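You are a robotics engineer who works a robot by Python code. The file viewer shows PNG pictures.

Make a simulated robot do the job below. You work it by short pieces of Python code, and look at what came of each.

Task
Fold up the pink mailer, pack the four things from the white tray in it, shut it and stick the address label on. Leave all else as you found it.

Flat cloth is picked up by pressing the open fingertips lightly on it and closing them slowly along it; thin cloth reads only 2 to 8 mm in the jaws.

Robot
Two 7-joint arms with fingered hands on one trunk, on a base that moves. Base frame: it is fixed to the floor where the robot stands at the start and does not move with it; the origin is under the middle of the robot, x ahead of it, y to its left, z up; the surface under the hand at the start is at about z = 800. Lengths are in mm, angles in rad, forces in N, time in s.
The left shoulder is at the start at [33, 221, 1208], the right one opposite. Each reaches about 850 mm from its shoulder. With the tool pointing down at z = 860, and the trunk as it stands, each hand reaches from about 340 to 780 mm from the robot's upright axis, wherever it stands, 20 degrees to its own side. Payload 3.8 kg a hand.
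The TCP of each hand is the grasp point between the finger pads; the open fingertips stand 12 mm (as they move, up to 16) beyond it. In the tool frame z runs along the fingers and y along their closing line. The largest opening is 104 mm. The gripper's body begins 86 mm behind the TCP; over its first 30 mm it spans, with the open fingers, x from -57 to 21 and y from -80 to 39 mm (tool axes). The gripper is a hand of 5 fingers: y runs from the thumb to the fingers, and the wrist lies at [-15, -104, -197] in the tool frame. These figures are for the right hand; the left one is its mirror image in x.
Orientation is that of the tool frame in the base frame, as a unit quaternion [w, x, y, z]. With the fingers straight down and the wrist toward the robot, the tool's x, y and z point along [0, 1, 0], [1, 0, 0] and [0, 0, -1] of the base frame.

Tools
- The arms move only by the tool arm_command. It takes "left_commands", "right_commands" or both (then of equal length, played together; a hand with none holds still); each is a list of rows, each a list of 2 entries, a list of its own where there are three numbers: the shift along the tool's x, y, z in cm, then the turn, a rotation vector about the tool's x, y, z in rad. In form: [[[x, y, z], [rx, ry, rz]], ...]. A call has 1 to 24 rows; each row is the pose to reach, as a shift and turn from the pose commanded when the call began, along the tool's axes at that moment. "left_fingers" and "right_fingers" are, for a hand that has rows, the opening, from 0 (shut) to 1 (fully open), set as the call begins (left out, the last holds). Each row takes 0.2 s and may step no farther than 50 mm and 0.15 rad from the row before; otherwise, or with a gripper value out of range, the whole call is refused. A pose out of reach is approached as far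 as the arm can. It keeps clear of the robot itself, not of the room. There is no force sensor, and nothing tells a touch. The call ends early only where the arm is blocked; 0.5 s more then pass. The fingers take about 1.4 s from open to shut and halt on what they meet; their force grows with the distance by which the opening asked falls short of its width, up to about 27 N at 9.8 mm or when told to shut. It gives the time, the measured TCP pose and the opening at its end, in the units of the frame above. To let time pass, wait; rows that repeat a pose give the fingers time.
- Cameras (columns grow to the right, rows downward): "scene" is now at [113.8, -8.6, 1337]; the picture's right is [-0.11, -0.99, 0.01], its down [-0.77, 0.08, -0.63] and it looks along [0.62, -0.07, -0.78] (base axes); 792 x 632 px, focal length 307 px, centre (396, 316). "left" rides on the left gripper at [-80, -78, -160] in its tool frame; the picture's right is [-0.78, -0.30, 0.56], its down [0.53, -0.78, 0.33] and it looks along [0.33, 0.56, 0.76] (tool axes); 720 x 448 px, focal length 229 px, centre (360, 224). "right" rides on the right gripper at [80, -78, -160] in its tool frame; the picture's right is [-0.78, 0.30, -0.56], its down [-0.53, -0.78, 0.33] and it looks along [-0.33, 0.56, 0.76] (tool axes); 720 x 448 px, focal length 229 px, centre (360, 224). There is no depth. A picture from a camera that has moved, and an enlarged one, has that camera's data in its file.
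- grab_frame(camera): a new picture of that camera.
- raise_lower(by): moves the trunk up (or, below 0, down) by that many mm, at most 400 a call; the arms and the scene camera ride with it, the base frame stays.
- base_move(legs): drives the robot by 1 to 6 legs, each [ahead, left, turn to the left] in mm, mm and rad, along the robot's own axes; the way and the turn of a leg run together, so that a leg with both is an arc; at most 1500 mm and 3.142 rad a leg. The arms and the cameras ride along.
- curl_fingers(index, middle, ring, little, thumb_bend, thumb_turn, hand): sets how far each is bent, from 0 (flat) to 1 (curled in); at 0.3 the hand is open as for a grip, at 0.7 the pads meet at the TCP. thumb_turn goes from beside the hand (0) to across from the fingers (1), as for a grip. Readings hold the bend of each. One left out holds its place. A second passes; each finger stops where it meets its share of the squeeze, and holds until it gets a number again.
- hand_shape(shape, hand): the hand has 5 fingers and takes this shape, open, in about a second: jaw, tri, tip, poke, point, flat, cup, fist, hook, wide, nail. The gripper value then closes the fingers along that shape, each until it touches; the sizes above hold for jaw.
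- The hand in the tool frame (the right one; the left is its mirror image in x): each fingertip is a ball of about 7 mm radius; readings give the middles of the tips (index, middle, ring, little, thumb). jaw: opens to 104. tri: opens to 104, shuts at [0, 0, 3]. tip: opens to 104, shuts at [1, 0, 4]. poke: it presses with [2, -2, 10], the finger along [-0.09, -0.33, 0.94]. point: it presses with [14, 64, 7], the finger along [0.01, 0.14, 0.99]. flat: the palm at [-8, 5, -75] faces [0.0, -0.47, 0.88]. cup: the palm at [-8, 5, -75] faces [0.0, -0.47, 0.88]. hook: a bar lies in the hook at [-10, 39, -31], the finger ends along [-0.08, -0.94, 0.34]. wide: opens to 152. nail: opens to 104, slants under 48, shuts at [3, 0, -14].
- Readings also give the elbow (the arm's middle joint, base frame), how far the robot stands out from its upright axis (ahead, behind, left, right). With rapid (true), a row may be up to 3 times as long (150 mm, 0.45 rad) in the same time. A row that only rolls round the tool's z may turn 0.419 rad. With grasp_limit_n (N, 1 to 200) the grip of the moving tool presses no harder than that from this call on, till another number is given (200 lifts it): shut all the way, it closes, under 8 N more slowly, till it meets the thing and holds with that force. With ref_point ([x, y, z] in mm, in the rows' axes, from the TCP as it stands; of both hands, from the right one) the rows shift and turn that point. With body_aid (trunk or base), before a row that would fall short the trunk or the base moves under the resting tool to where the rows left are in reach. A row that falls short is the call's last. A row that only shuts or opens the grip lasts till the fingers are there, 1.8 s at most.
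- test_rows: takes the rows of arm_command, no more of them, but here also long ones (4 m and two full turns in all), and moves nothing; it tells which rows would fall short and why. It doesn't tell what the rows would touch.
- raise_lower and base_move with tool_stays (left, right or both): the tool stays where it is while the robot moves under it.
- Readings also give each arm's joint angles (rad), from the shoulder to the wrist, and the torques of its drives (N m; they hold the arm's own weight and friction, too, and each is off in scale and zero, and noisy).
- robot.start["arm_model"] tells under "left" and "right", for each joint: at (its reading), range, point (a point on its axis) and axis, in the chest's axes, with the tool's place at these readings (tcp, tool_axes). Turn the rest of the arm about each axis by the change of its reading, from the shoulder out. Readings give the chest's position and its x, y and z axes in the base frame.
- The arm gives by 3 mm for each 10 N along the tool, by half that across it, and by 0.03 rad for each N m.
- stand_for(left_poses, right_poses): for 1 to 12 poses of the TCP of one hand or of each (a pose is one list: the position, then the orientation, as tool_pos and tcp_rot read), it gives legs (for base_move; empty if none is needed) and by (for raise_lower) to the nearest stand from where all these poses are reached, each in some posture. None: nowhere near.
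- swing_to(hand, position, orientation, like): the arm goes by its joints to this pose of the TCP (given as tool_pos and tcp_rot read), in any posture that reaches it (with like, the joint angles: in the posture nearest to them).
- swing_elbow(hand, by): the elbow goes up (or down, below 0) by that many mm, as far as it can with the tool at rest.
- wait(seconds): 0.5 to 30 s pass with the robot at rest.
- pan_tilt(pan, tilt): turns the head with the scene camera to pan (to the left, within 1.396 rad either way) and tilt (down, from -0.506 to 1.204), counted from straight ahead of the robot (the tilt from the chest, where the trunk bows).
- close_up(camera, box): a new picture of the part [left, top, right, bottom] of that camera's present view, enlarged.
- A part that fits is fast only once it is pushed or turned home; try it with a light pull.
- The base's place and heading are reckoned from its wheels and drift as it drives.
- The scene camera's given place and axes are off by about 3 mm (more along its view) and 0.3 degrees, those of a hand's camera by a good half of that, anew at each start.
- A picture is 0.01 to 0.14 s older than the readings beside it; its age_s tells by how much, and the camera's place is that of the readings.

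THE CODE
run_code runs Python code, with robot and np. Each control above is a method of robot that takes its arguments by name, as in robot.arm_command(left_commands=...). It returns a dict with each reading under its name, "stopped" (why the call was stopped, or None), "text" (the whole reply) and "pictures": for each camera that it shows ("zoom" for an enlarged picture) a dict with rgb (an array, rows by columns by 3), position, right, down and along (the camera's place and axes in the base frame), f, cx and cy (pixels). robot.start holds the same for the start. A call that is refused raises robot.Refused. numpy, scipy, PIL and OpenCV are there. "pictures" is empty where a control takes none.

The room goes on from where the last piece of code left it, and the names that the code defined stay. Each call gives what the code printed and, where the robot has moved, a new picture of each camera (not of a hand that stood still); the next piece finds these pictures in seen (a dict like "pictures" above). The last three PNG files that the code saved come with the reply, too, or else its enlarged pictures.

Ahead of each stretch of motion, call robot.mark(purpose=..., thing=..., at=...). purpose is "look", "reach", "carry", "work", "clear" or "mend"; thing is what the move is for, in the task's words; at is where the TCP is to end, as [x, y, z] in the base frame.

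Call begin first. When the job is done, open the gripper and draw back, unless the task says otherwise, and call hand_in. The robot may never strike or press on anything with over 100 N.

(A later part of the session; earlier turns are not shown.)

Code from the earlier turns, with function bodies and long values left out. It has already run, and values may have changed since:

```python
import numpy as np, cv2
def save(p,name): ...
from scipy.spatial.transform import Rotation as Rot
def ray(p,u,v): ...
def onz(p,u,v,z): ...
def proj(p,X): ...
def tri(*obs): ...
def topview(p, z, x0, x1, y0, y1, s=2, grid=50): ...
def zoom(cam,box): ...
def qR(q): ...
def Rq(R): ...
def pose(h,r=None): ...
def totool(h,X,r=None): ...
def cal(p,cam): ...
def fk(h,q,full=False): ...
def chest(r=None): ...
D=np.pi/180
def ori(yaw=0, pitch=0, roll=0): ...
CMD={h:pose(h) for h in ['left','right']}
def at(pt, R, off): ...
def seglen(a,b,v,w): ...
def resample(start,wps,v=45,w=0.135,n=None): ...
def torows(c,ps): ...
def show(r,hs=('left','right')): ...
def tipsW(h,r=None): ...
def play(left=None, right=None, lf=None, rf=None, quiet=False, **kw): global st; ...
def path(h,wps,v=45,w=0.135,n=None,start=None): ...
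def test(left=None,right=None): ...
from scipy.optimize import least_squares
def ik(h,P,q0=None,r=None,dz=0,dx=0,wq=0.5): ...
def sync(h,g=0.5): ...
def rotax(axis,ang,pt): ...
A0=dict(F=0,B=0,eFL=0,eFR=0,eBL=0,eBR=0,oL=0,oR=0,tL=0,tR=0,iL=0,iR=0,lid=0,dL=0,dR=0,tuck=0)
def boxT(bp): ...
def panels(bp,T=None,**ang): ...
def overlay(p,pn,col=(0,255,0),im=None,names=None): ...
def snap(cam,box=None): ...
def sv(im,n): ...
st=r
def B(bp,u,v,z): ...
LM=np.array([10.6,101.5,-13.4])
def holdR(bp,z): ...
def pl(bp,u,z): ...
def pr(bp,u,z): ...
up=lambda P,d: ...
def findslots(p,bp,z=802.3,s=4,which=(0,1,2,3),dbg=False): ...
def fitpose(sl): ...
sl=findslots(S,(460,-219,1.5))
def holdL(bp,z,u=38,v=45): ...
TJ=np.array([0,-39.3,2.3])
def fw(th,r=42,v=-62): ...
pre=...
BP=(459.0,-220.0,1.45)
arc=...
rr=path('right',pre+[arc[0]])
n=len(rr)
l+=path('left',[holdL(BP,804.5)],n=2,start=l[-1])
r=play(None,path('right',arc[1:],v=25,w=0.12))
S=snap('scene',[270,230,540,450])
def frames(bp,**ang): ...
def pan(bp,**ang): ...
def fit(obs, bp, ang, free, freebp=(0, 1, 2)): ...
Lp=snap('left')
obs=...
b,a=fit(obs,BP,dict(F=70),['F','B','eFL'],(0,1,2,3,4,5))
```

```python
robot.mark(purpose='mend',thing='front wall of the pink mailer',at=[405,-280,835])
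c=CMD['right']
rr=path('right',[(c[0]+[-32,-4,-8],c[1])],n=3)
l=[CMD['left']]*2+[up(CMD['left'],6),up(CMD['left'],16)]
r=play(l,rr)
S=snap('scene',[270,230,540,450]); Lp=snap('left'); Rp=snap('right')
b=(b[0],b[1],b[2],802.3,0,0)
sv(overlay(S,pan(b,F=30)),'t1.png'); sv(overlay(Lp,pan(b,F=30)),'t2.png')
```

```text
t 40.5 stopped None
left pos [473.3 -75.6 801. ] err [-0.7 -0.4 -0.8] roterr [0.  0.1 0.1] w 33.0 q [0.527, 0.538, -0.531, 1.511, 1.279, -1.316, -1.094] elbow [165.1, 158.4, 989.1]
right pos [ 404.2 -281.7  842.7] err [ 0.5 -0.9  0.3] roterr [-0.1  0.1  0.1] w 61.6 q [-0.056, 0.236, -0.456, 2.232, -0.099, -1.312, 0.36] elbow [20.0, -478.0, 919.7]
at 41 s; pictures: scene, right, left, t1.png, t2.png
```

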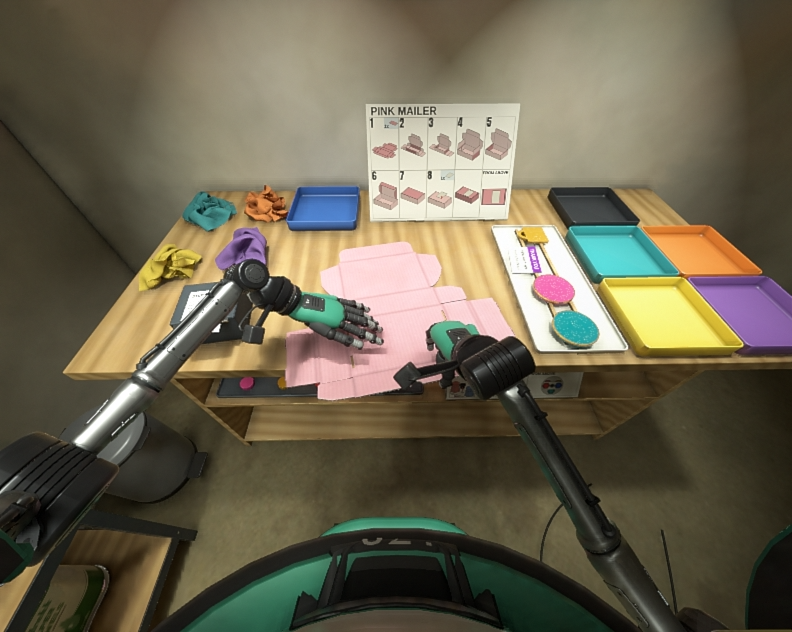

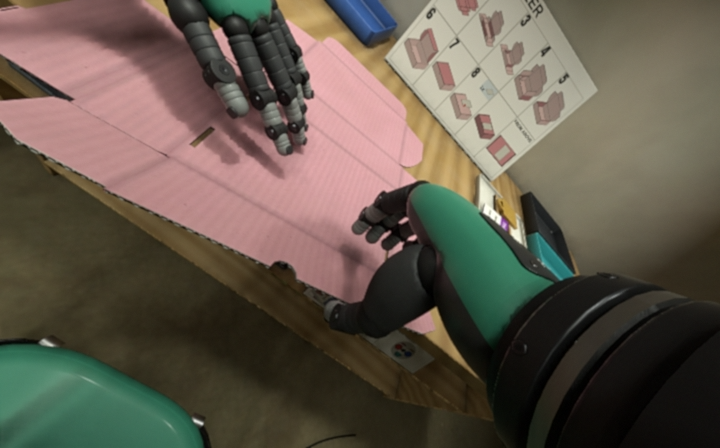

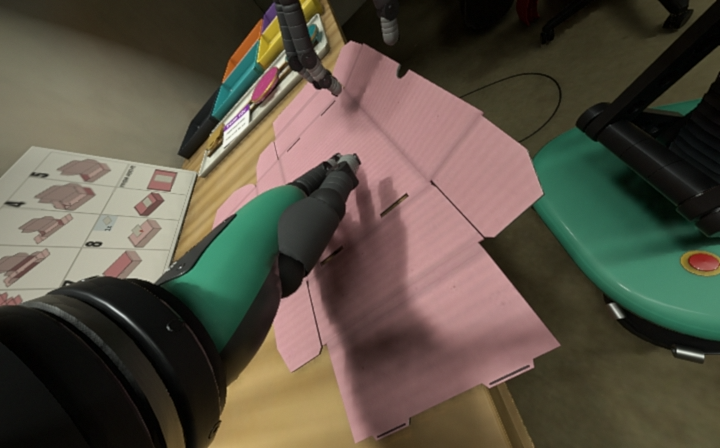

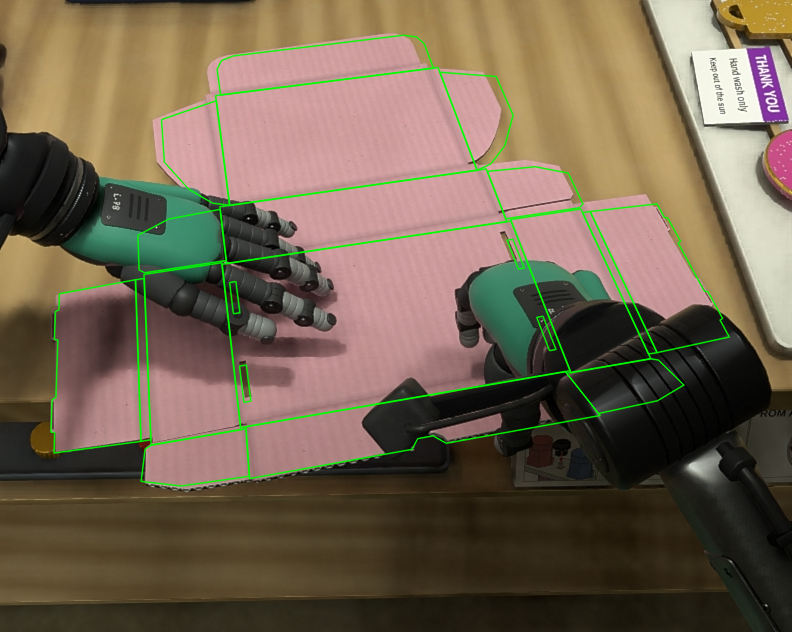

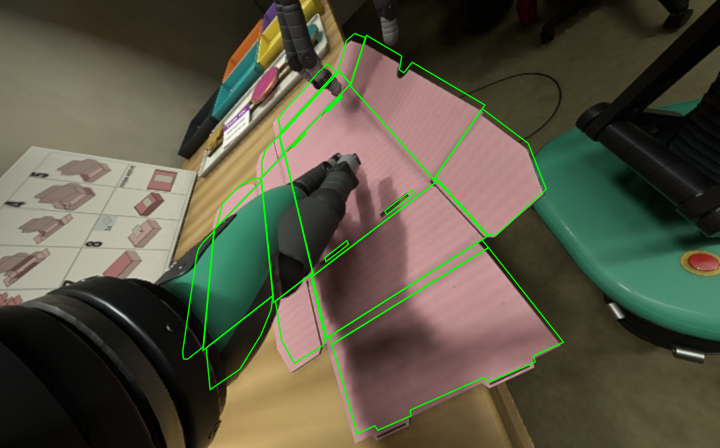

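```python
obs=[(S,153,119,'dL',245,154.5),(S,155,157,'dL',191,154.5),(S,490,76,'dR',245,-154.5),(S,561,167,'eBR',113,-179),(S,239,378,'floor',-37.6,109.5),(S,507,245,'floor',37.6,-109.5),(S,647,195,'iR',66,-238.5),(S,51,452,'iL',-66,238.5),(S,56,294,'iL',66,238.5),
 (Lp,395,205,'floor',-37.6,109.5),(Lp,560,347,'iL',-66,238.5),(Lp,543,194,'eFL',-113,179),(Lp,527,149,'eFL',-125.5,154),(Lp,483,111,'F',-130.5,112.5),(Lp,494,237,'eFL',-77,179),(S,141,480,'eFL',-113,179)]
b,a=fit(obs,b[:3],dict(F=30),['F','B','eFL'],(0,1,2))
```

```text
bp [ 492.9 -212.5   12.1  802.3    0.     0. ] {'F': 26.6, 'B': -0.3, 'eFL': 0.1} res [0.6 3.9 5.  1.3 2.1 1.9 0.7 1.  1.5 2.  1.  0.5 0.6 0.2 1.6 0.3]
at 41 s; pictures: none, as the robot has not moved
```

```python
BP=(492.9,-212.5,12.1)
def fw(th,r=46,v=-30): return B(BP,-71-r*np.cos(th*D)-11*np.sin(th*D),v,802+r*np.sin(th*D)-11*np.cos(th*D))
def fo(th): return ori(np.interp(th,[10,125],[30,18]),np.interp(th,[10,55,125],[55,50,22]))
arc=[at(fw(th),fo(th),TJ) for th in [10,25,40,55,68,80,92,102,111,119,125]]
pre=[at([352,-280,822],ori(22,30),TJ),at([350,-272,797],ori(30,55),TJ),arc[0]]
robot.mark(purpose='work',thing='front wall of the pink mailer',at=list(arc[-1][0]))
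rr=path('right',pre); n=len(rr); print(n)
l=path('left',[holdL(BP,822,22,-22)],n=n-3); l+=path('left',[holdL(BP,797,22,-22)],n=3,start=l[-1])
test(l,rr)
r=play(l,rr)
print(tipsW('left').round(1),r['left_bend'],r['left_joint torques'])
r=play(None,path('right',arc[1:],v=14,w=0.1))
print(tipsW('right').round(1),r['right_bend'],r['right_joint torques']); show(r)
S=snap('scene',[270,230,540,450]); Lp=snap('left'); Rp=snap('right')
sv(overlay(S,pan(BP,F=125)),'t1.png'); sv(overlay(Lp,pan(BP,F=125)),'t2.png')
```

```text
8
every row is in reach
left fingertips at the last pose, as now bent (base frame): [[484.0, -233.0, 808.0], [522.0, -226.0, 795.0], [535.0, -211.0, 798.0], [553.0, -190.0, 818.0], [457.0, -199.0, 828.0]]
right fingertips at the last pose, as now bent (base frame): [[420.0, -240.0, 862.0], [429.0, -254.0, 862.0], [434.0, -269.0, 865.0], [433.0, -287.0, 874.0], [384.0, -267.0, 799.0]]
t 42.8 stopped None
left pos [ 479.3 -139.1  785. ] err [ 0.  -2.8  6.7] roterr [-1.4 -1.   0.2] w 33.0 q [0.489, 0.429, -0.588, 1.534, 1.091, -1.138, -0.857] elbow [164.5, 127.0, 965.8]
right pos [ 400.4 -256.1  832. ] err [-1.1  0.2 -0.7] roterr [-0.1 -0.2  0.1] w 61.6 q [-0.41, 0.332, -0.326, 1.958, -0.312, 0.239, 0.426] elbow [-75.3, -507.7, 951.2]
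[[ 483.5 -235.   817.1]
 [ 519.4 -232.8  808.8]
 [ 535.8 -213.8  807.7]
 [ 552.6 -191.6  827.3]
 [ 456.5 -200.   835.7]] [0.0, 0.02, 0.07, 0.01, 0.71, 0.0] [8.68, 1.8, 1.01, 2.98, -0.57, -0.73, 0.0]
t 44.9 stopped None
right pos [ 478.  -242.3  863.2] err [-2.6 -0.2  0.4] roterr [-0.3  0.3  0.1] w 63.1 q [0.091, 0.304, -0.531, 2.07, -0.066, -0.942, 0.386] elbow [61.2, -497.2, 925.4]
[[ 510.9 -224.7  872.9]
 [ 516.  -241.   872.9]
 [ 521.  -256.9  877.3]
 [ 522.  -271.7  890.1]
 [ 444.4 -254.5  845.8]] [0.46, 0.46, 0.46, 0.46, 0.45, 1.0] [6.84, -1.3, 3.09, 6.71, -0.91, 1.19, 0.0]
t 44.9 stopped None
left pos [ 482.8 -137.9  783.7] err [ 3.5 -1.6  5.4] roterr [-1.4 -0.9  0.9] w 33.0 q [0.489, 0.429, -0.586, 1.534, 1.087, -1.134, -0.845] elbow [164.6, 127.5, 967.3]
right pos [ 478.  -242.3  863.2] err [-2.6 -0.2  0.4] roterr [-0.3  0.3  0.1] w 63.1 q [0.091, 0.304, -0.531, 2.07, -0.066, -0.942, 0.386] elbow [61.2, -497.2, 925.4]
at 45 s; pictures: scene, right, left, t1.png, t2.png
```

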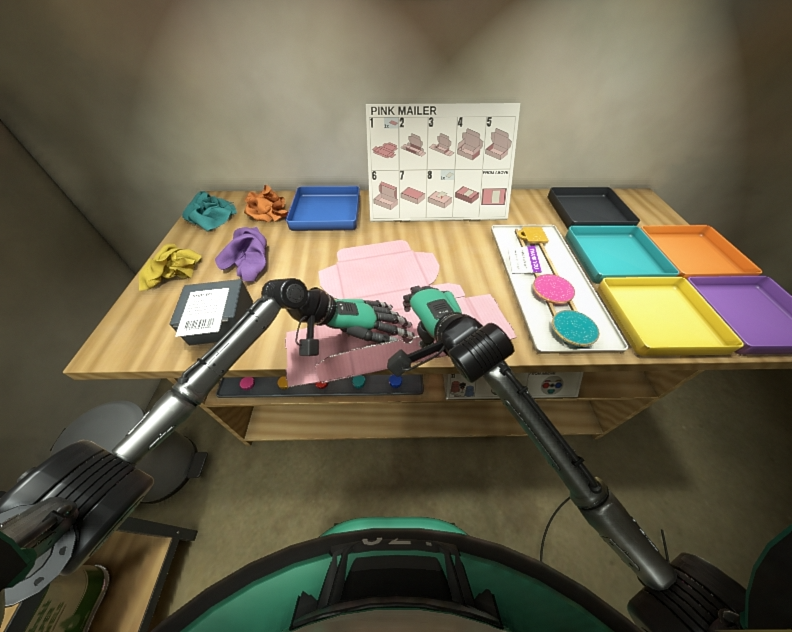

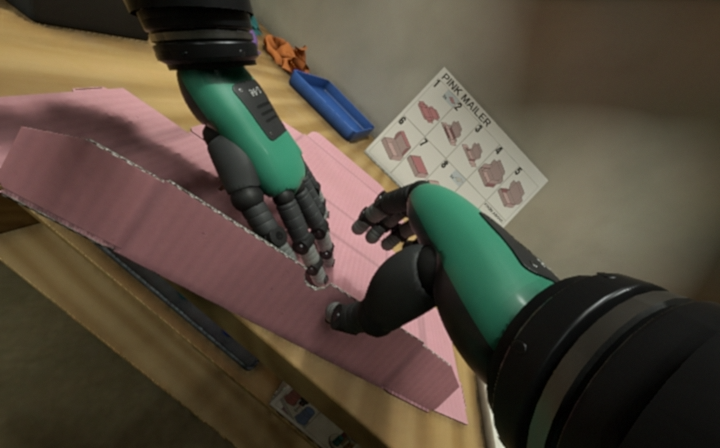

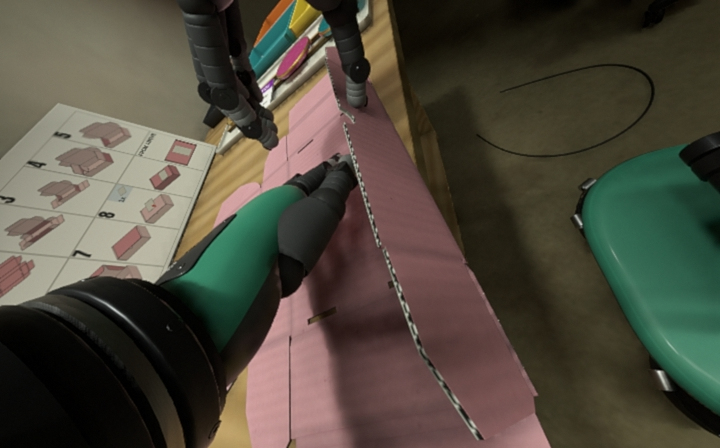

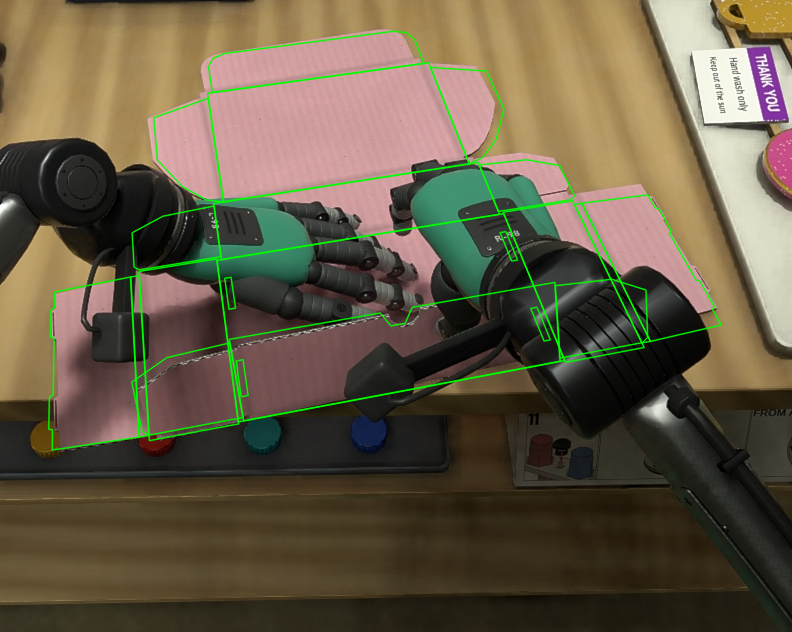

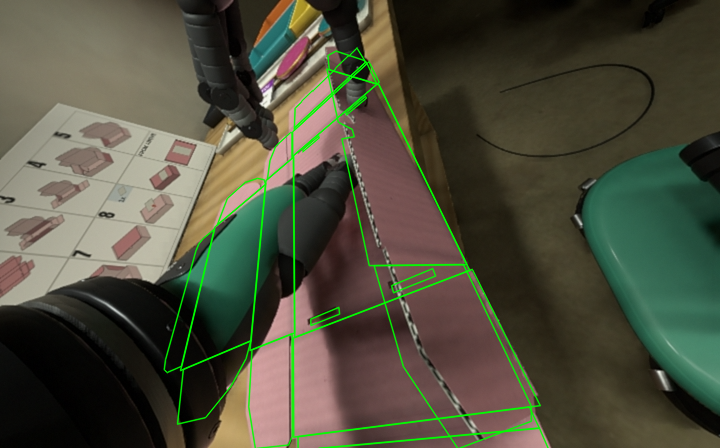

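```python
obs=[(S,148,118,'dL',245,154.5),(S,151,157,'dL',191,154.5),(S,641,185,'iR',66,-238.5),(S,51,450,'iL',-66,238.5),(S,55,293,'iL',66,238.5),(S,552,159,'eBR',113,-179),
 (Lp,321,317,'floor',37.6,109.5),(Lp,480,438,'eFL',-113,179),(Lp,421,352,'eFL',-125.5,154),(Lp,382,246,'F',-130.5,112.5),(Lp,345,124,'F',-130.5,11),(Rp,22,128,'eFL',-113,179),(Rp,85,137,'eFL',-125.5,154),(Rp,172,182,'F',-130.5,112.5)]
b,a=fit(obs,BP,dict(F=120),['F','B','eFL'],(0,1,2)); BP=b[:3]
robot.mark(purpose='work',thing='front wall of the pink mailer',at=list(at(fw(70),fo(125),TJ)[0]))
r=play([up(CMD['left'],2),up(CMD['left'],5),up(CMD['left'],7)],[at(fw(th),fo(125),TJ) for th in (108,88,70)])
S=snap('scene',[270,230,540,450]); Lp=snap('left'); Rp=snap('right')
sv(overlay(Rp,pan(BP,F=90)),'t1.png'); sv(overlay(Lp,pan(BP,F=90)),'t2.png')
```

```text
bp [ 498.5 -212.5   13.6  802.3    0.     0. ] {'F': 110.7, 'B': 0.1, 'eFL': -1.9} res [0.6 2.5 0.4 3.9 0.7 1.8 0.9 1.  0.8 1.3 1.  2.5 0.7 4.3]
t 46.0 stopped None
left pos [ 479.5 -138.3  787.7] err [ 0.2 -2.   2.4] roterr [-0.5 -0.3  0.1] w 33.0 q [0.497, 0.433, -0.592, 1.543, 1.084, -1.159, -0.836] elbow [165.5, 127.8, 972.6]
right pos [ 444.5 -254.   858.9] err [-0.6 -0.4  0.6] roterr [ 0.  -0.   0.2] w 59.1 q [-0.035, 0.356, -0.513, 2.176, -0.105, -0.913, 0.408] elbow [25.3, -509.7, 925.8]
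at 46 s; pictures: scene, right, left, t1.png, t2.png
```

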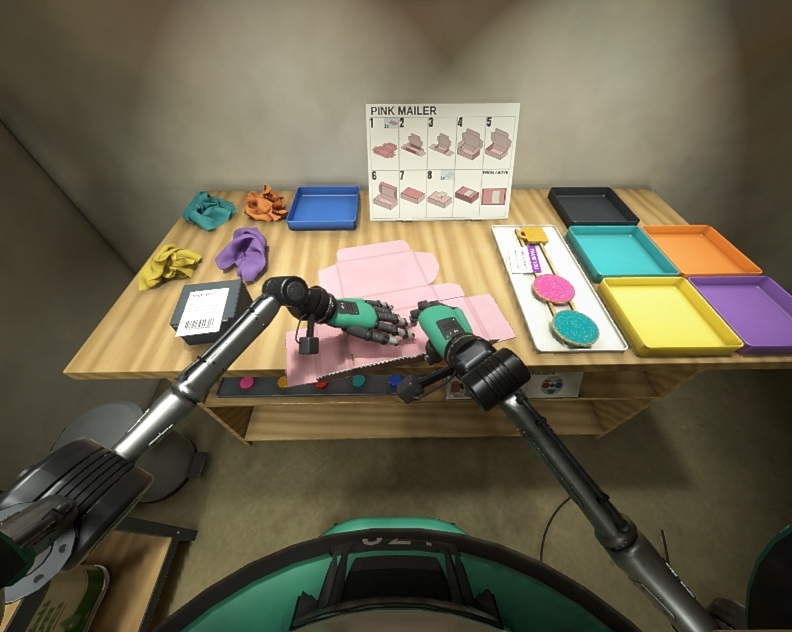

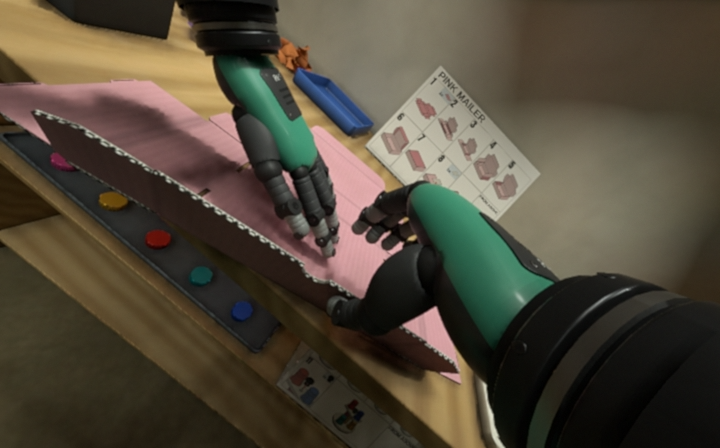

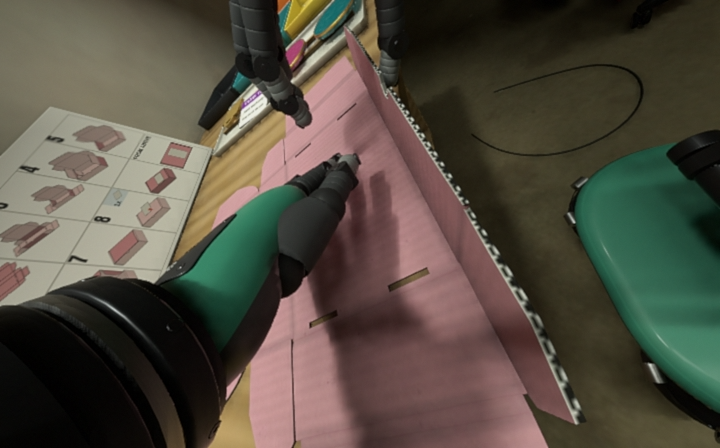

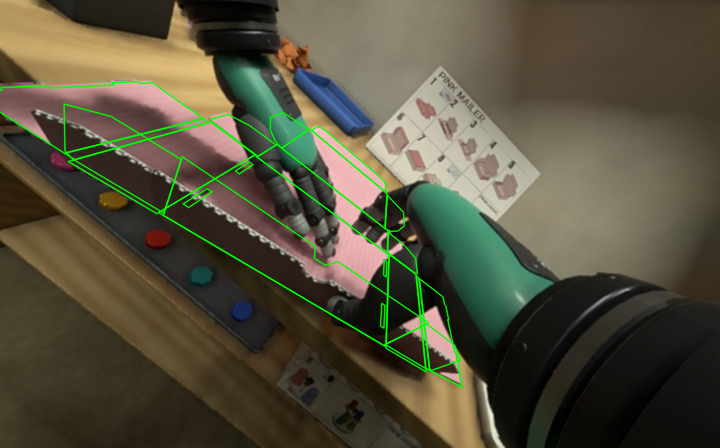

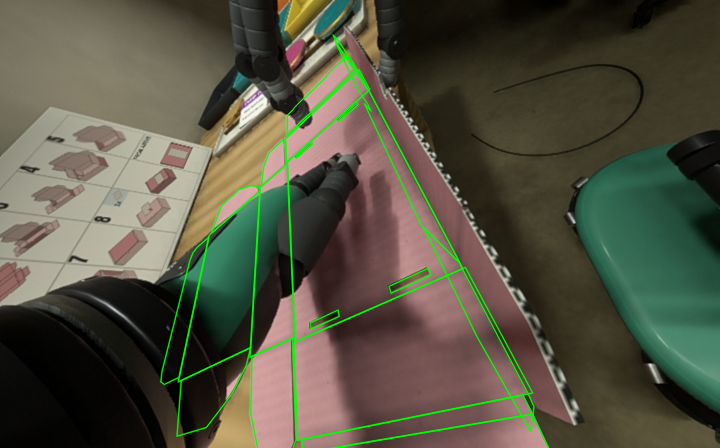

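```python
obs=[(S,148,118,'dL',245,154.5),(S,151,157,'dL',191,154.5),(S,641,185,'iR',66,-238.5),(S,51,450,'iL',-66,238.5),(S,55,293,'iL',66,238.5),
 (Lp,323,319,'floor',37.6,109.5),(Lp,408,279,'floor',-37.6,109.5),(Lp,577,424,'eFL',-113,179),(Lp,534,333,'eFL',-125.5,154),(Lp,466,207,'F',-130.5,112.5),(Rp,33,111,'eFL',-113,179),(Rp,64,119,'eFL',-125.5,154),(Rp,150,171,'F',-130.5,112.5),(Rp,458,372,'eFR',-113,-179)]
b,a=fit(obs,BP,dict(F=70),['F','eFL'],(0,1,2)); BP=b[:3]
F=frames(b,**a); print(np.linalg.inv(F['F'])@np.append(tipsW('right')[4],1))
sv(snap('left',[340,30,440,130])['rgb'],'z1.png'); sv(snap('right',[290,255,390,345])['rgb'],'z2.png'); print(st['right_joint torques'])
```

```text
bp [ 498.6 -211.5   13.5  802.3    0.     0. ] {'F': 71.8, 'eFL': -0.4} res [1.1 1.9 0.4 2.8 1.7 1.8 2.6 2.1 2.9 0.6 1.3 7.5 3.  3.8]
[-116.24303765  -31.56286401   -8.89825185    1.        ]
[4.73, -0.41, 2.06, 5.89, -0.46, 0.6, -0.09]
at 47 s; pictures: z1.png, z2.png
```

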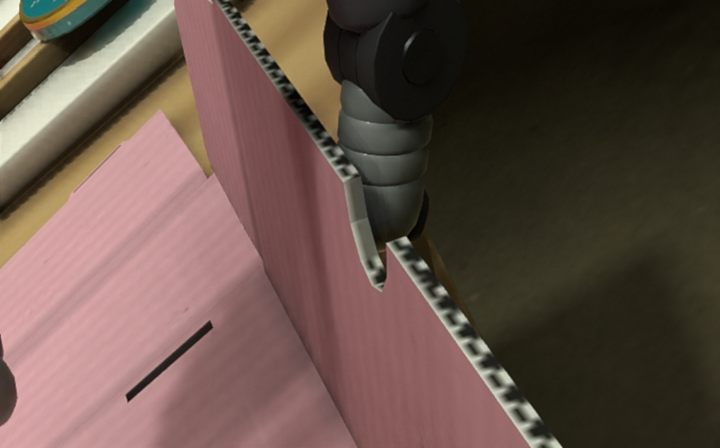

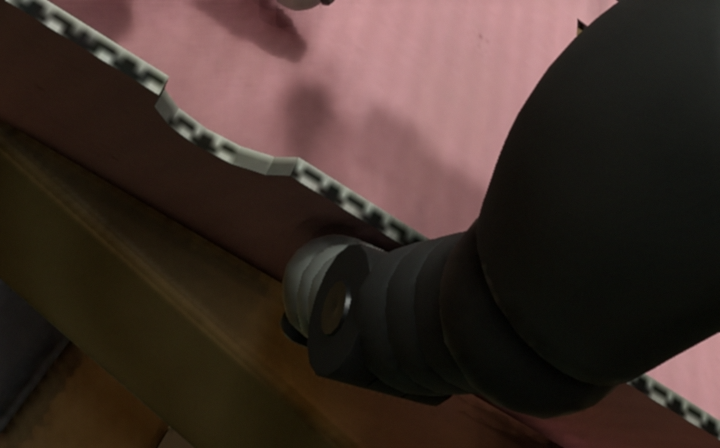

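```python
r=play(None,[at(fw(th,r=50),fo(125),TJ) for th in (55,38)])
Lp=snap('left'); Rp=snap('right')
im=overlay(Lp,pan(BP,F=60),names=['F','eFL']); im=overlay(Lp,pan(BP,F=50),im=im,col=(255,255,0),names=['F','eFL']); im=overlay(Lp,pan(BP,F=70),im=im,col=(0,255,255),names=['F','eFL']); sv(im,'t2.png'); print(st['right_joint torques'])
```

```text
t 47.4 stopped None
right pos [ 425.9 -258.   841.8] err [ 0.4 -0.9  0.8] roterr [-0.  -0.1  0.2] w 62.5 q [-0.119, 0.375, -0.51, 2.192, -0.155, -0.852, 0.429] elbow [2.2, -515.0, 932.6]
[3.59, -0.05, 1.92, 6.02, -0.14, 0.51, -0.04]
at 47 s; pictures: scene, right, t2.png
```

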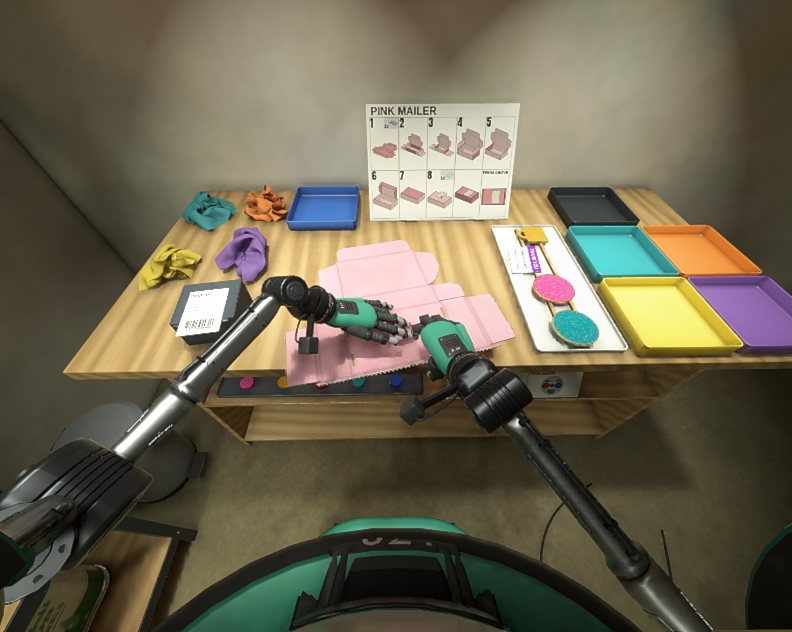

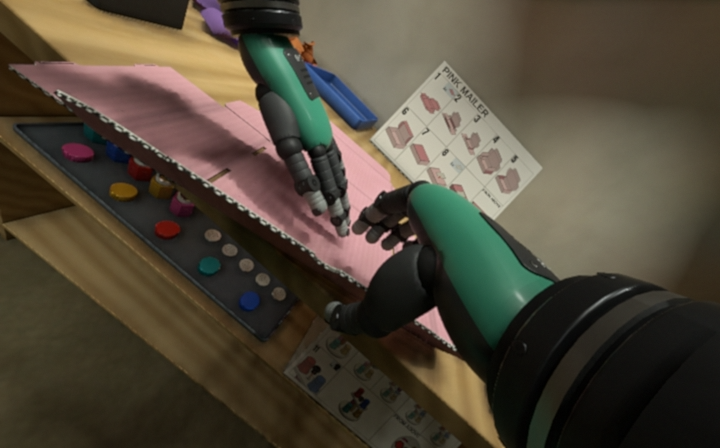

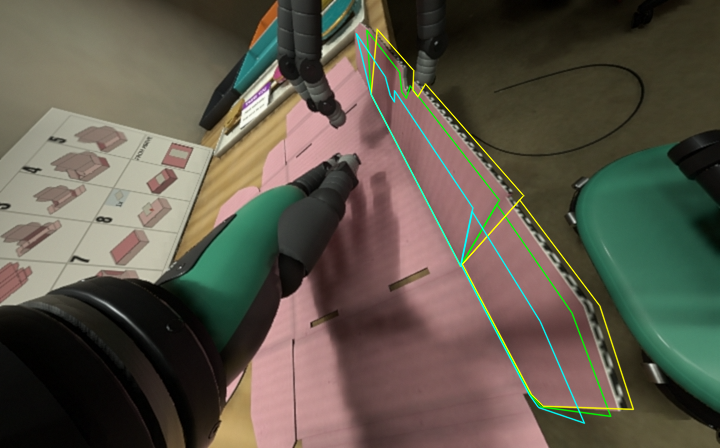

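```python
print(st['left_fingertips'])
def holdL2(bp,z,u,v,yaw=-92): return at(B(bp,u,v,z),ori(yaw+bp[2],3),LM)
def fo2(th): return ori(18,np.interp(th,[40,100,170],[24,28,30]))
robot.mark(purpose='work',thing='front wall of the pink mailer',at=list(at(fw(155),fo2(155),TJ)[0]))
l=[up(CMD['left'],10),holdL2(BP,815,40,-14),holdL2(BP,811,48,-10),holdL2(BP,801,48,-10),holdL2(BP,796,48,-10)]
l=path('left',l,n=6)
rr=[CMD['right']]*4+[at(fw(th,r=48),fo2(th),TJ) for th in (45,56,70,84,97,109,120,131,141,149,155)]
r=play(l,rr)
print(tipsW('left').round(1),r['left_bend'],r['left_joint torques'],r['right_joint torques'],tipsW('right')[4])
S=snap('scene',[270,230,540,450]); Lp=snap('left'); Rp=snap('right')
sv(overlay(S,pan(BP,F=155)),'t1.png'); sv(overlay(Lp,pan(BP,F=155)),'t2.png')
```

```text
[[-24.2, 95.1, -24.8], [11.6, 100.1, -14.0], [32.3, 86.9, -12.4], [54.8, 75.0, -35.8], [-39.4, 55.3, -46.8]]
t 50.9 stopped None
left pos [ 518.2 -113.1  783.3] err [1.  0.4 6. ] roterr [-1.6 -1.1  0.6] w 33.0 q [0.623, 0.387, -0.571, 1.295, 1.208, -1.206, -1.086] elbow [198.0, 115.1, 983.4]
right pos [ 501.2 -239.1  859.5] err [-4.6 -1.1  5.8] roterr [-0.1  0.6  0.3] w 62.0 q [0.086, 0.29, -0.524, 1.983, -0.138, -0.738, 0.428] elbow [60.8, -490.1, 923.8]
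[[ 513.5 -208.9  815.7]
 [ 550.5 -210.6  810.2]
 [ 568.6 -191.4  807.4]
 [ 586.3 -171.9  826. ]
 [ 489.7 -171.5  834. ]] [0.0, 0.02, 0.08, 0.01, 0.71, 0.0] [10.78, 0.78, -0.2, 4.13, -0.08, -0.66, 0.03] [5.33, 0.23, 2.06, 3.82, -0.27, 0.51, -0.13] [ 470.22596499 -249.34167664  837.90538921]
at 51 s; pictures: scene, right, left, t1.png, t2.png
```

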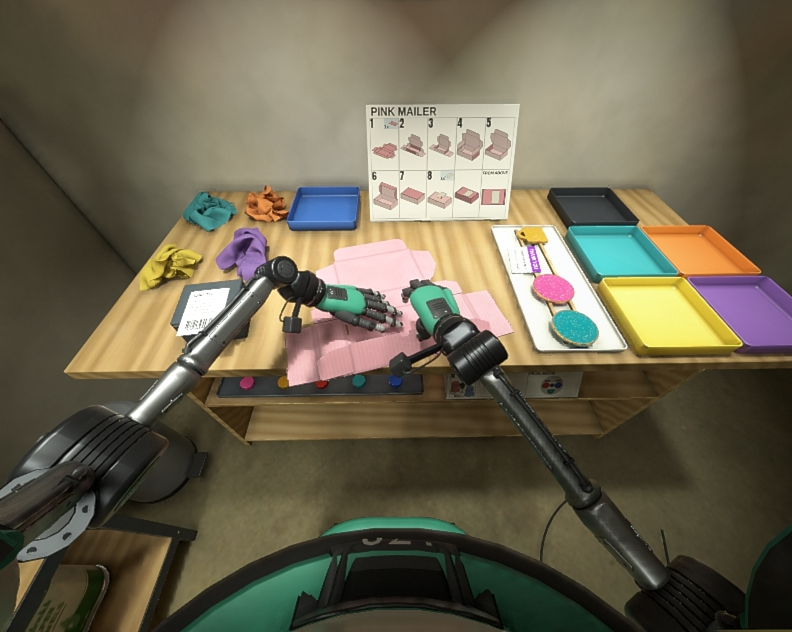

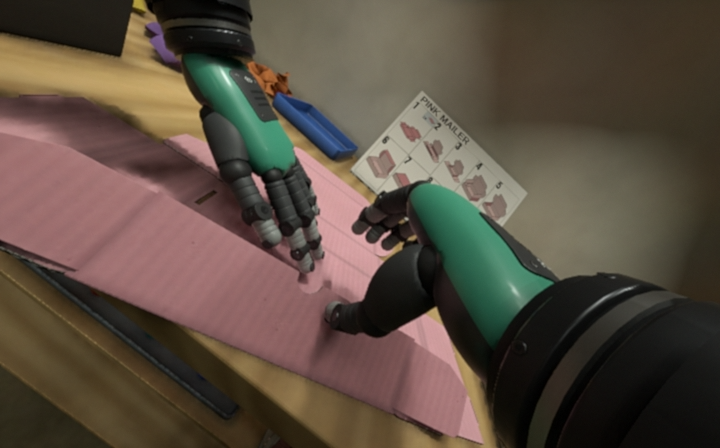

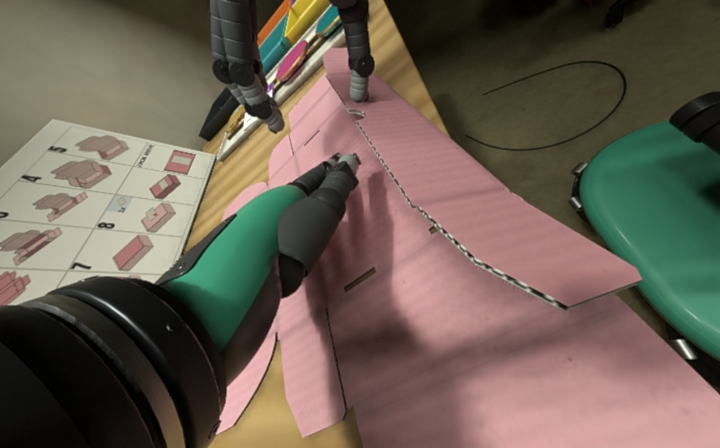

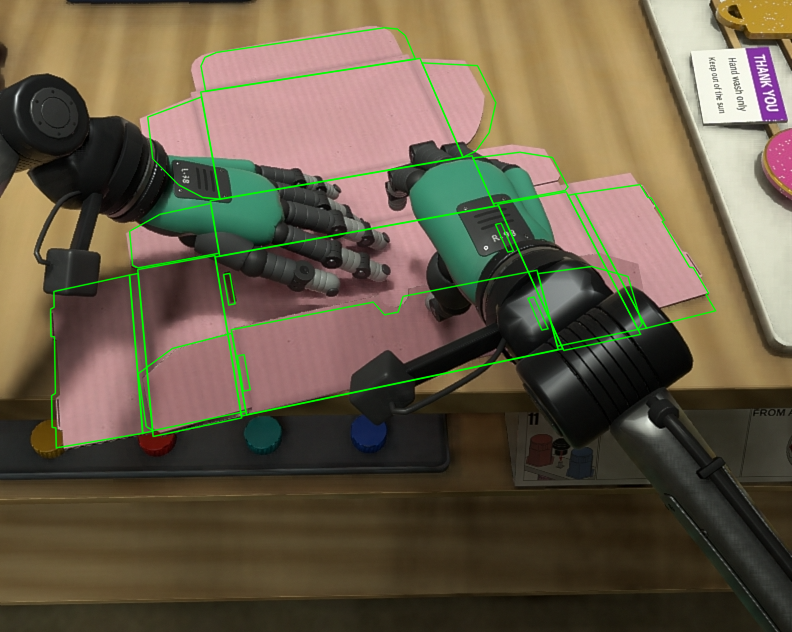

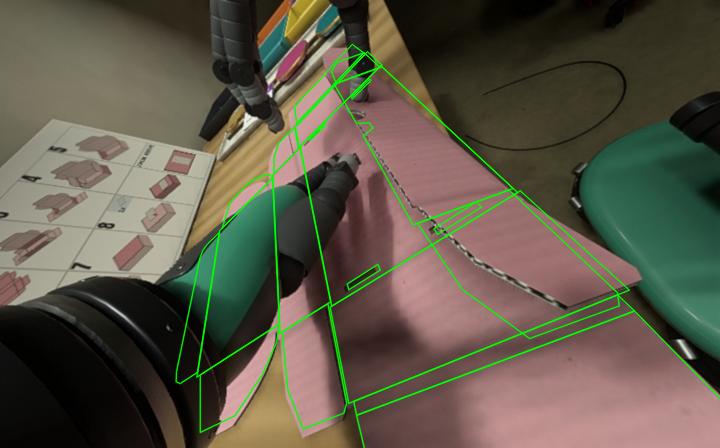

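```python
obs=[(S,140,117,'dL',245,154.5),(S,143,155,'dL',191,154.5),(S,632,174,'iR',66,-238.5),(S,57,446,'iL',-66,238.5),(S,54,291,'iL',66,238.5),(S,545,152,'eBR',113,-179),
 (Lp,359,279,'floor',37.6,109.5),(Lp,567,309,'eFL',-113,179),(Lp,476,265,'eFL',-125.5,154),(Lp,413,208,'F',-130.5,112.5),(Lp,358,123,'F',-130.5,11),(Lp,640,281,'eFL',-77,179),(Rp,45,137,'eFL',-125.5,154),(Rp,152,189,'F',-130.5,112.5),(Rp,298,282,'F',-130.5,11),(Rp,467,395,'eFR',-113,-179),(Rp,444,361,'eFR',-125.5,-154)]
b,a=fit(obs,BP,dict(F=145),['F','eFL','eFR'],(0,1,2)); BP=b[:3]
F=frames(b,**a); print(np.linalg.inv(F['F'])@np.append(tipsW('right')[4],1))
sv(overlay(Lp,pan(b,**a)),'t2.png'); sv(snap('right',[0,110,200,290])['rgb'],'z1.png'); sv(snap('left',[470,160,700,330])['rgb'],'z2.png')
```

```text
bp [ 503.4 -209.3   14.7  802.3    0.     0. ] {'F': 139.7, 'eFL': -12.7, 'eFR': -10.6} res [ 0.5  4.1  2.1  1.1  2.7  0.9  2.2  0.9  0.7  0.7  1.2  3.8 16.9  7.1
 10.2  4.2  5. ]
[-115.94513578  -30.30356573   -8.57960842    1.        ]
at 51 s; pictures: t2.png, z1.png, z2.png
```

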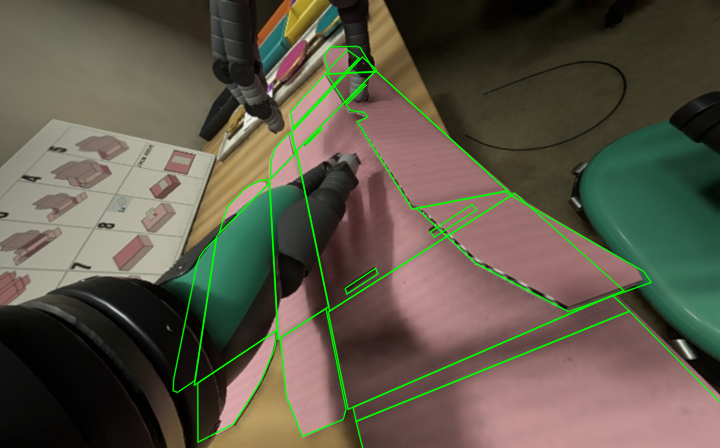

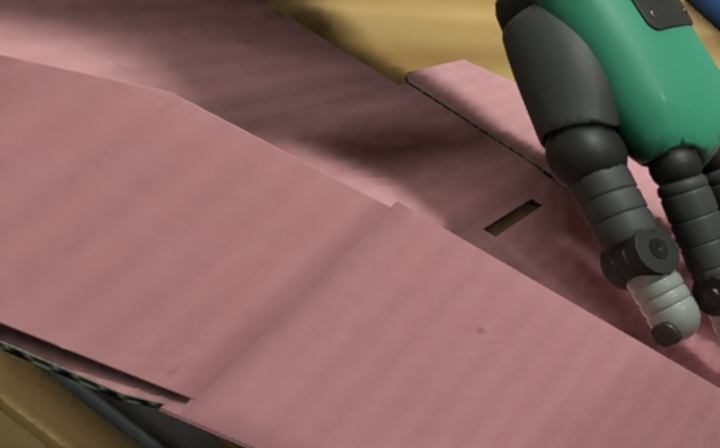

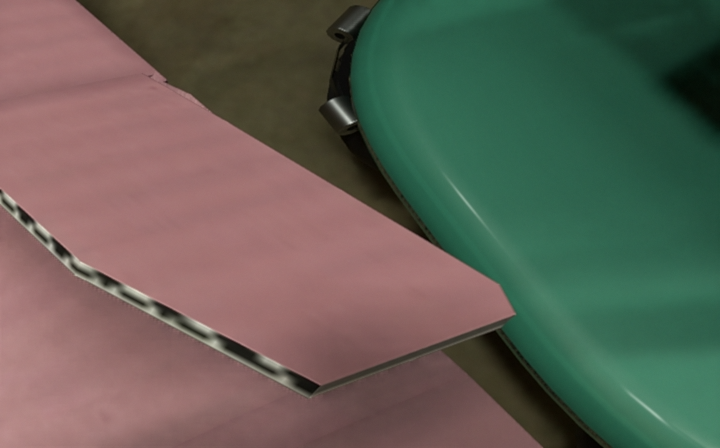

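```python
robot.mark(purpose='clear',thing='front wall of the pink mailer',at=list(at(fw(55,r=40),fo2(40),TJ)[0]))
rr=[at(fw(th,r=r_),fo2(th),TJ) for th,r_ in ((138,48),(118,48),(96,46),(74,42),(56,38))]
l=[CMD['left']]*3+[up(CMD['left'],14),up(CMD['left'],40)]
r=play(l,rr)
S=snap('scene',[270,230,540,450]); Lp=snap('left'); Rp=snap('right')
sv(overlay(S,pan(BP,F=70)),'t1.png'); sv(overlay(Lp,pan(BP,F=70)),'t2.png'); sv(overlay(Rp,pan(BP,F=70)),'t3.png')
```

```text
t 52.4 stopped None
left pos [ 517.5 -113.5  818.4] err [0.3 0.  1.1] roterr [-0.1 -0.2  0.2] w 33.1 q [0.656, 0.414, -0.574, 1.382, 1.194, -1.285, -0.988] elbow [201.8, 122.6, 992.7]
right pos [ 446.4 -253.3  847. ] err [0.5 0.1 0.9] roterr [-0.  -0.3 -0.1] w 62.2 q [-0.084, 0.351, -0.508, 2.145, -0.176, -0.794, 0.438] elbow [14.6, -508.6, 924.8]
at 52 s; pictures: scene, right, left, t1.png, t2.png, t3.png
```

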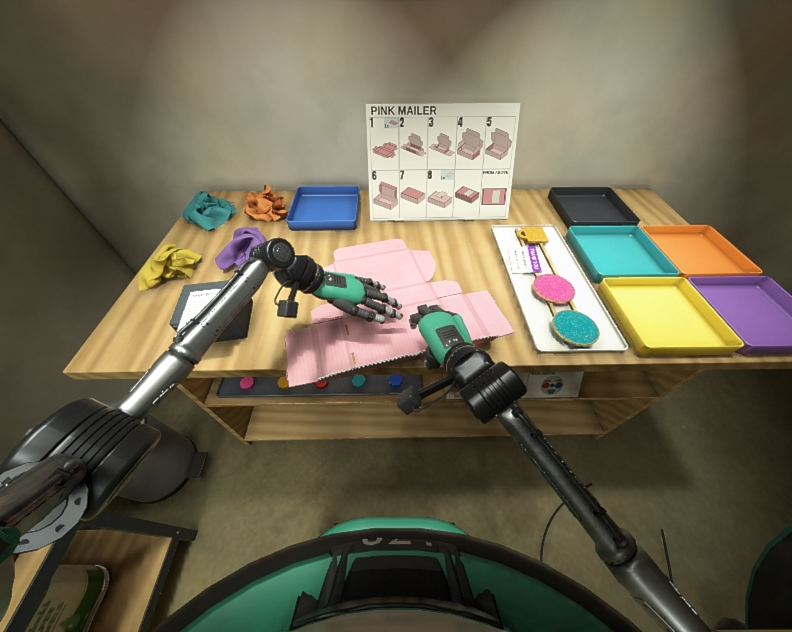

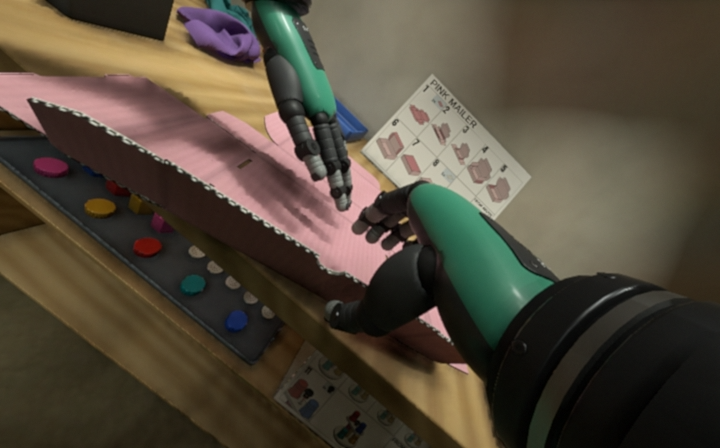

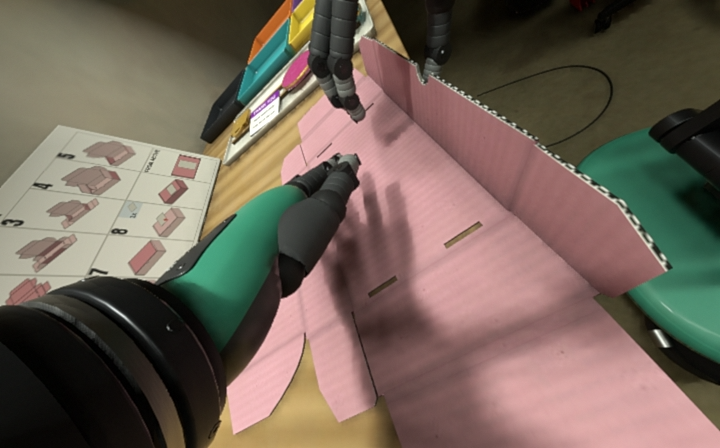

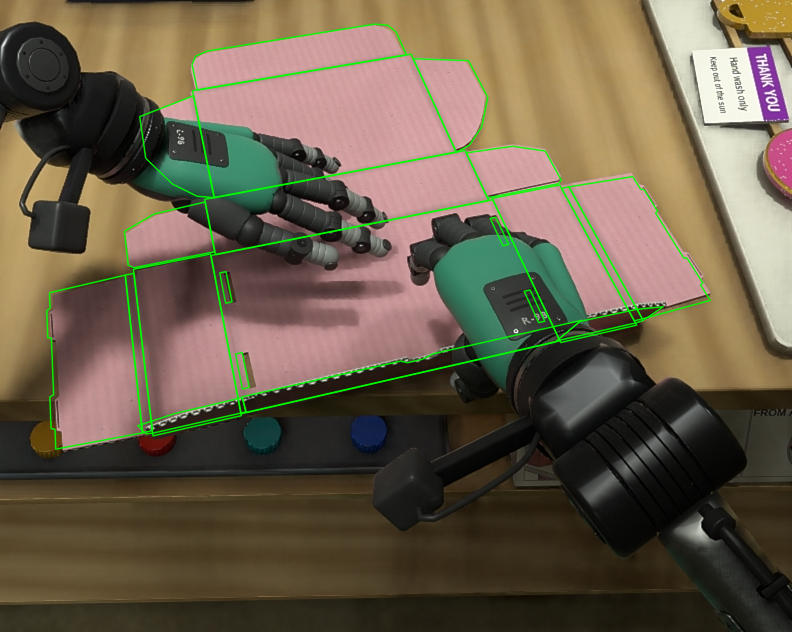

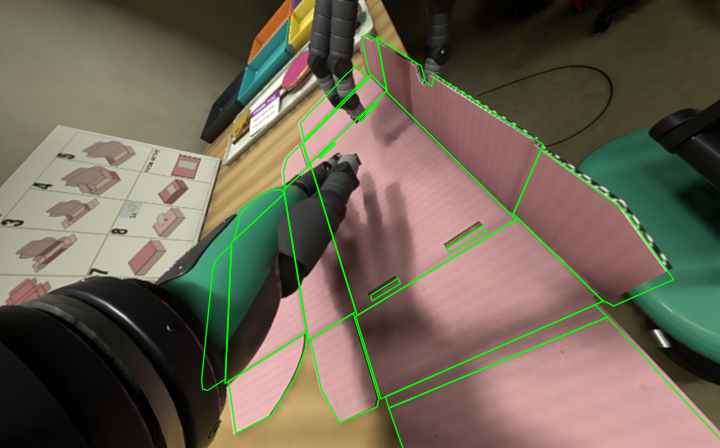

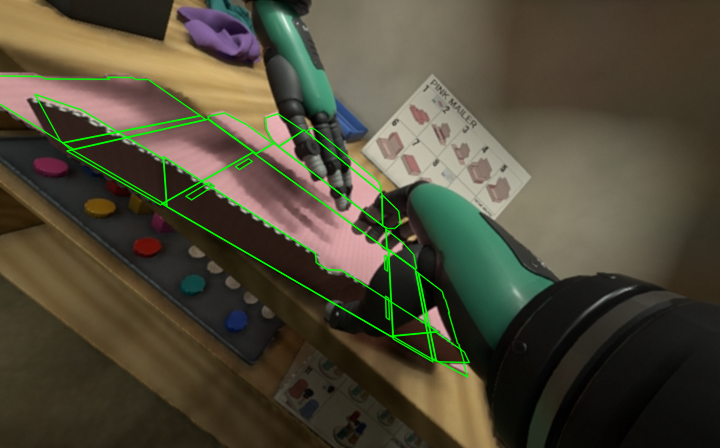

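```python
obs=[(S,632,174,'iR',66,-238.5),(S,57,446,'iL',-66,238.5),(S,54,291,'iL',66,238.5),(S,545,152,'eBR',113,-179),(S,246,369,'floor',-37.6,109.5),(S,226,287,'floor',37.6,109.5),(S,468,60,'dR',245,-154.5),
 (Lp,383,286,'floor',37.6,109.5),(Lp,463,234,'floor',-37.6,109.5),(Lp,667,270,'eFL',-113,179),(Lp,619,202,'eFL',-125.5,154),(Lp,538,143,'F',-130.5,112.5),(Lp,611,296,'eFL',-77,179)]
b,a=fit(obs,BP,dict(F=70),['F','eFL'],(0,1,2)); BP=b[:3]; ANG=dict(a)
print(st['left_fingertips'])
LT=np.array([-39.4,55.3,-46.8])
BT=(455,-218,0.9)
P=at(B(BT,71+50,95,835),ori(-89,10),LT)
print(P[0]); test([P])
print(robot.stand_for(left_poses=[list(P[0])+Rq(P[1])],right_poses=[[372,-250,820]+Rq(ori(0,35))])['text'])
for dx,dz in [(0,0),(0,-100),(0,-180),(40,-100),(70,0)]:
    q,e,pts=ik('left',P,dx=dx,dz=dz); print(dx,dz,q.round(2),round(e,1),pts[3].round(0),pts[5].round(0))
```

```text
bp [ 505.2 -211.4   15.1  802.3    0.     0. ] {'F': 69.9, 'eFL': -1.5} res [1.2 2.8 1.7 3.  0.1 2.1 1.1 1.4 2.4 0.5 0.9 0.7 1.3]
[[-24.2, 95.1, -24.8], [11.4, 101.4, -14.7], [30.3, 87.9, -13.5], [54.8, 75.0, -35.8], [-39.4, 55.3, -46.8]]
[613.07825189 -74.09743244 779.30825293]
left hand would fall short: row 1 (row 1: the arm is stretched; short by 20.0 mm and 0.035 rad; the last pose is in reach with the trunk moved by -150.0 mm; with body_aid the robot looks for a place from which the rows are in reach)
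left fingertips at the last pose, as now bent (base frame): [[591.0, -164.0, 820.0], [626.0, -171.0, 811.0], [644.0, -158.0, 808.0], [669.0, -141.0, 828.0], [574.0, -122.0, 835.0]]
legs: [[0.0, 0.0, -0.524]]
by: -100.0
0 0 [ 1.16  0.11 -0.47  0.19  1.33 -1.32 -1.82] 19.9 [ 301.   39. 1093.] [603.  60. 964.]
0 -100 [ 1.16  0.2  -0.49  0.51  1.34 -1.49 -1.56] 0.0 [299.  64. 996.] [626.  63. 955.]
0 -180 [ 1.19  0.26 -0.49  0.73  1.37 -1.6  -1.36] 0.0 [299.  83. 924.] [626.  63. 955.]
40 -100 [ 0.93  0.34 -0.49  0.97  1.39 -1.51 -1.36] 0.0 [299. 105. 944.] [626.  63. 955.]
70 0 [ 0.78  0.32 -0.5   0.9   1.37 -1.38 -1.52] 0.0 [ 303.   99. 1011.] [626.  63. 955.]
at 52 s; pictures: scene
```

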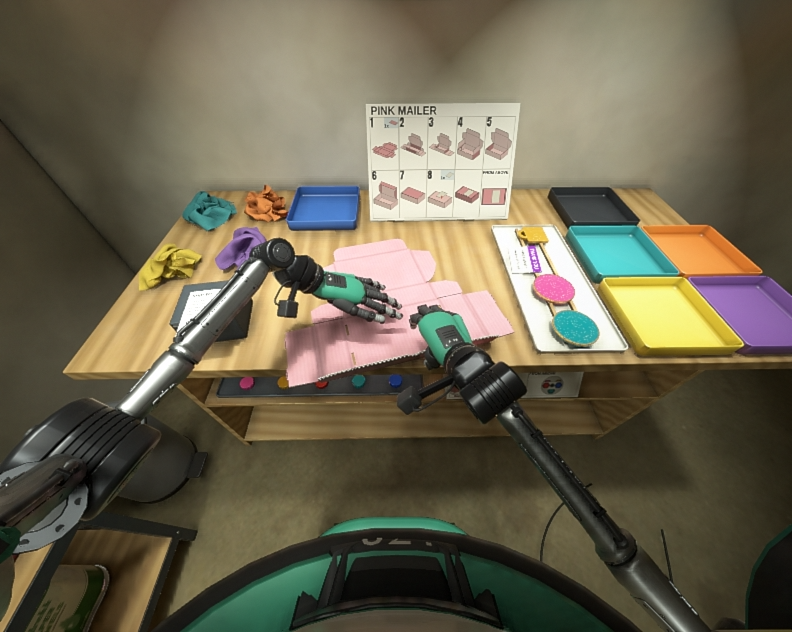

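```python
robot.mark(purpose='reach',thing='back wall of the pink mailer',at=[613,20,790])
r=robot.raise_lower(by=-120,tool_stays='both'); st=r; print(r['text']); show(r)
```

```text
time_s: 54.7
left_tool_pos: [517.7, -113.6, 818.7]
left_tcp_rot: [0.026, 0.994, 0.103, 0.004]
left_gripper_width: 33.0
left_shape: fingers
left_bend: [0.0, 0.04, 0.08, 0.01, 0.71, 0.0]
left_fingertips: [[-24.2, 95.1, -24.8], [10.7, 101.2, -13.8], [30.9, 89.0, -14.8], [54.8, 75.0, -35.8], [-39.4, 55.3, -46.8]]
left_joint angles: [0.803, 0.492, -0.483, 1.724, 1.223, -1.496, -0.721]
left_joint torques: [15.77, 0.48, 4.32, 5.57, 0.85, 0.5, 0.01]
left_elbow: [237.5, 144.7, 893.2]
right_tool_pos: [446.9, -253.4, 847.4]
right_tcp_rot: [0.13, 0.574, 0.789, 0.177]
right_gripper_width: 62.6
right_shape: jaw
right_bend: [0.46, 0.46, 0.46, 0.46, 0.46, 1.0]
right_fingertips: [[6.5, 37.8, 4.5], [-10.6, 37.5, 4.4], [-27.3, 38.9, 0.3], [-41.7, 40.2, -12.9], [0.3, -39.5, 3.0]]
right_joint angles: [0.096, 0.337, -0.504, 2.48, -0.108, -1.176, 0.363]
right_joint torques: [3.2, 0.23, 1.78, 5.48, -0.29, 0.67, 0.01]
right_elbow: [64.3, -505.8, 812.4]
right hand out of reach, approached as far as the arm can: row 1
trunk travel left (down, up): [-177.0, 279.0]
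robot x, y, heading: [2.6, -202.1, 0.0]
stands out: [595.0, 316.0, 423.0, 374.0]
chest position: [29.6, -201.7, 1102.6]
chest axes: [[0.9792, 0.0012, -0.2031], [-0.0012, 1.0, -0.0001], [0.2031, 0.0003, 0.9792]]
head pan, tilt: [0.0, 0.801]
t 54.7 stopped None
left pos [ 517.7 -113.6  818.7] err [ 0.5 -0.1  1.4] roterr [ 0.  -0.1  0.3] w 33.0 q [0.803, 0.492, -0.483, 1.724, 1.223, -1.496, -0.721] elbow [237.5, 144.7, 893.2]
right pos [ 446.9 -253.4  847.4] err [ 1.  -0.   1.3] roterr [-0.  -0.3 -0.1] w 62.6 q [0.096, 0.337, -0.504, 2.48, -0.108, -1.176, 0.363] elbow [64.3, -505.8, 812.4]
at 55 s; pictures: scene
```

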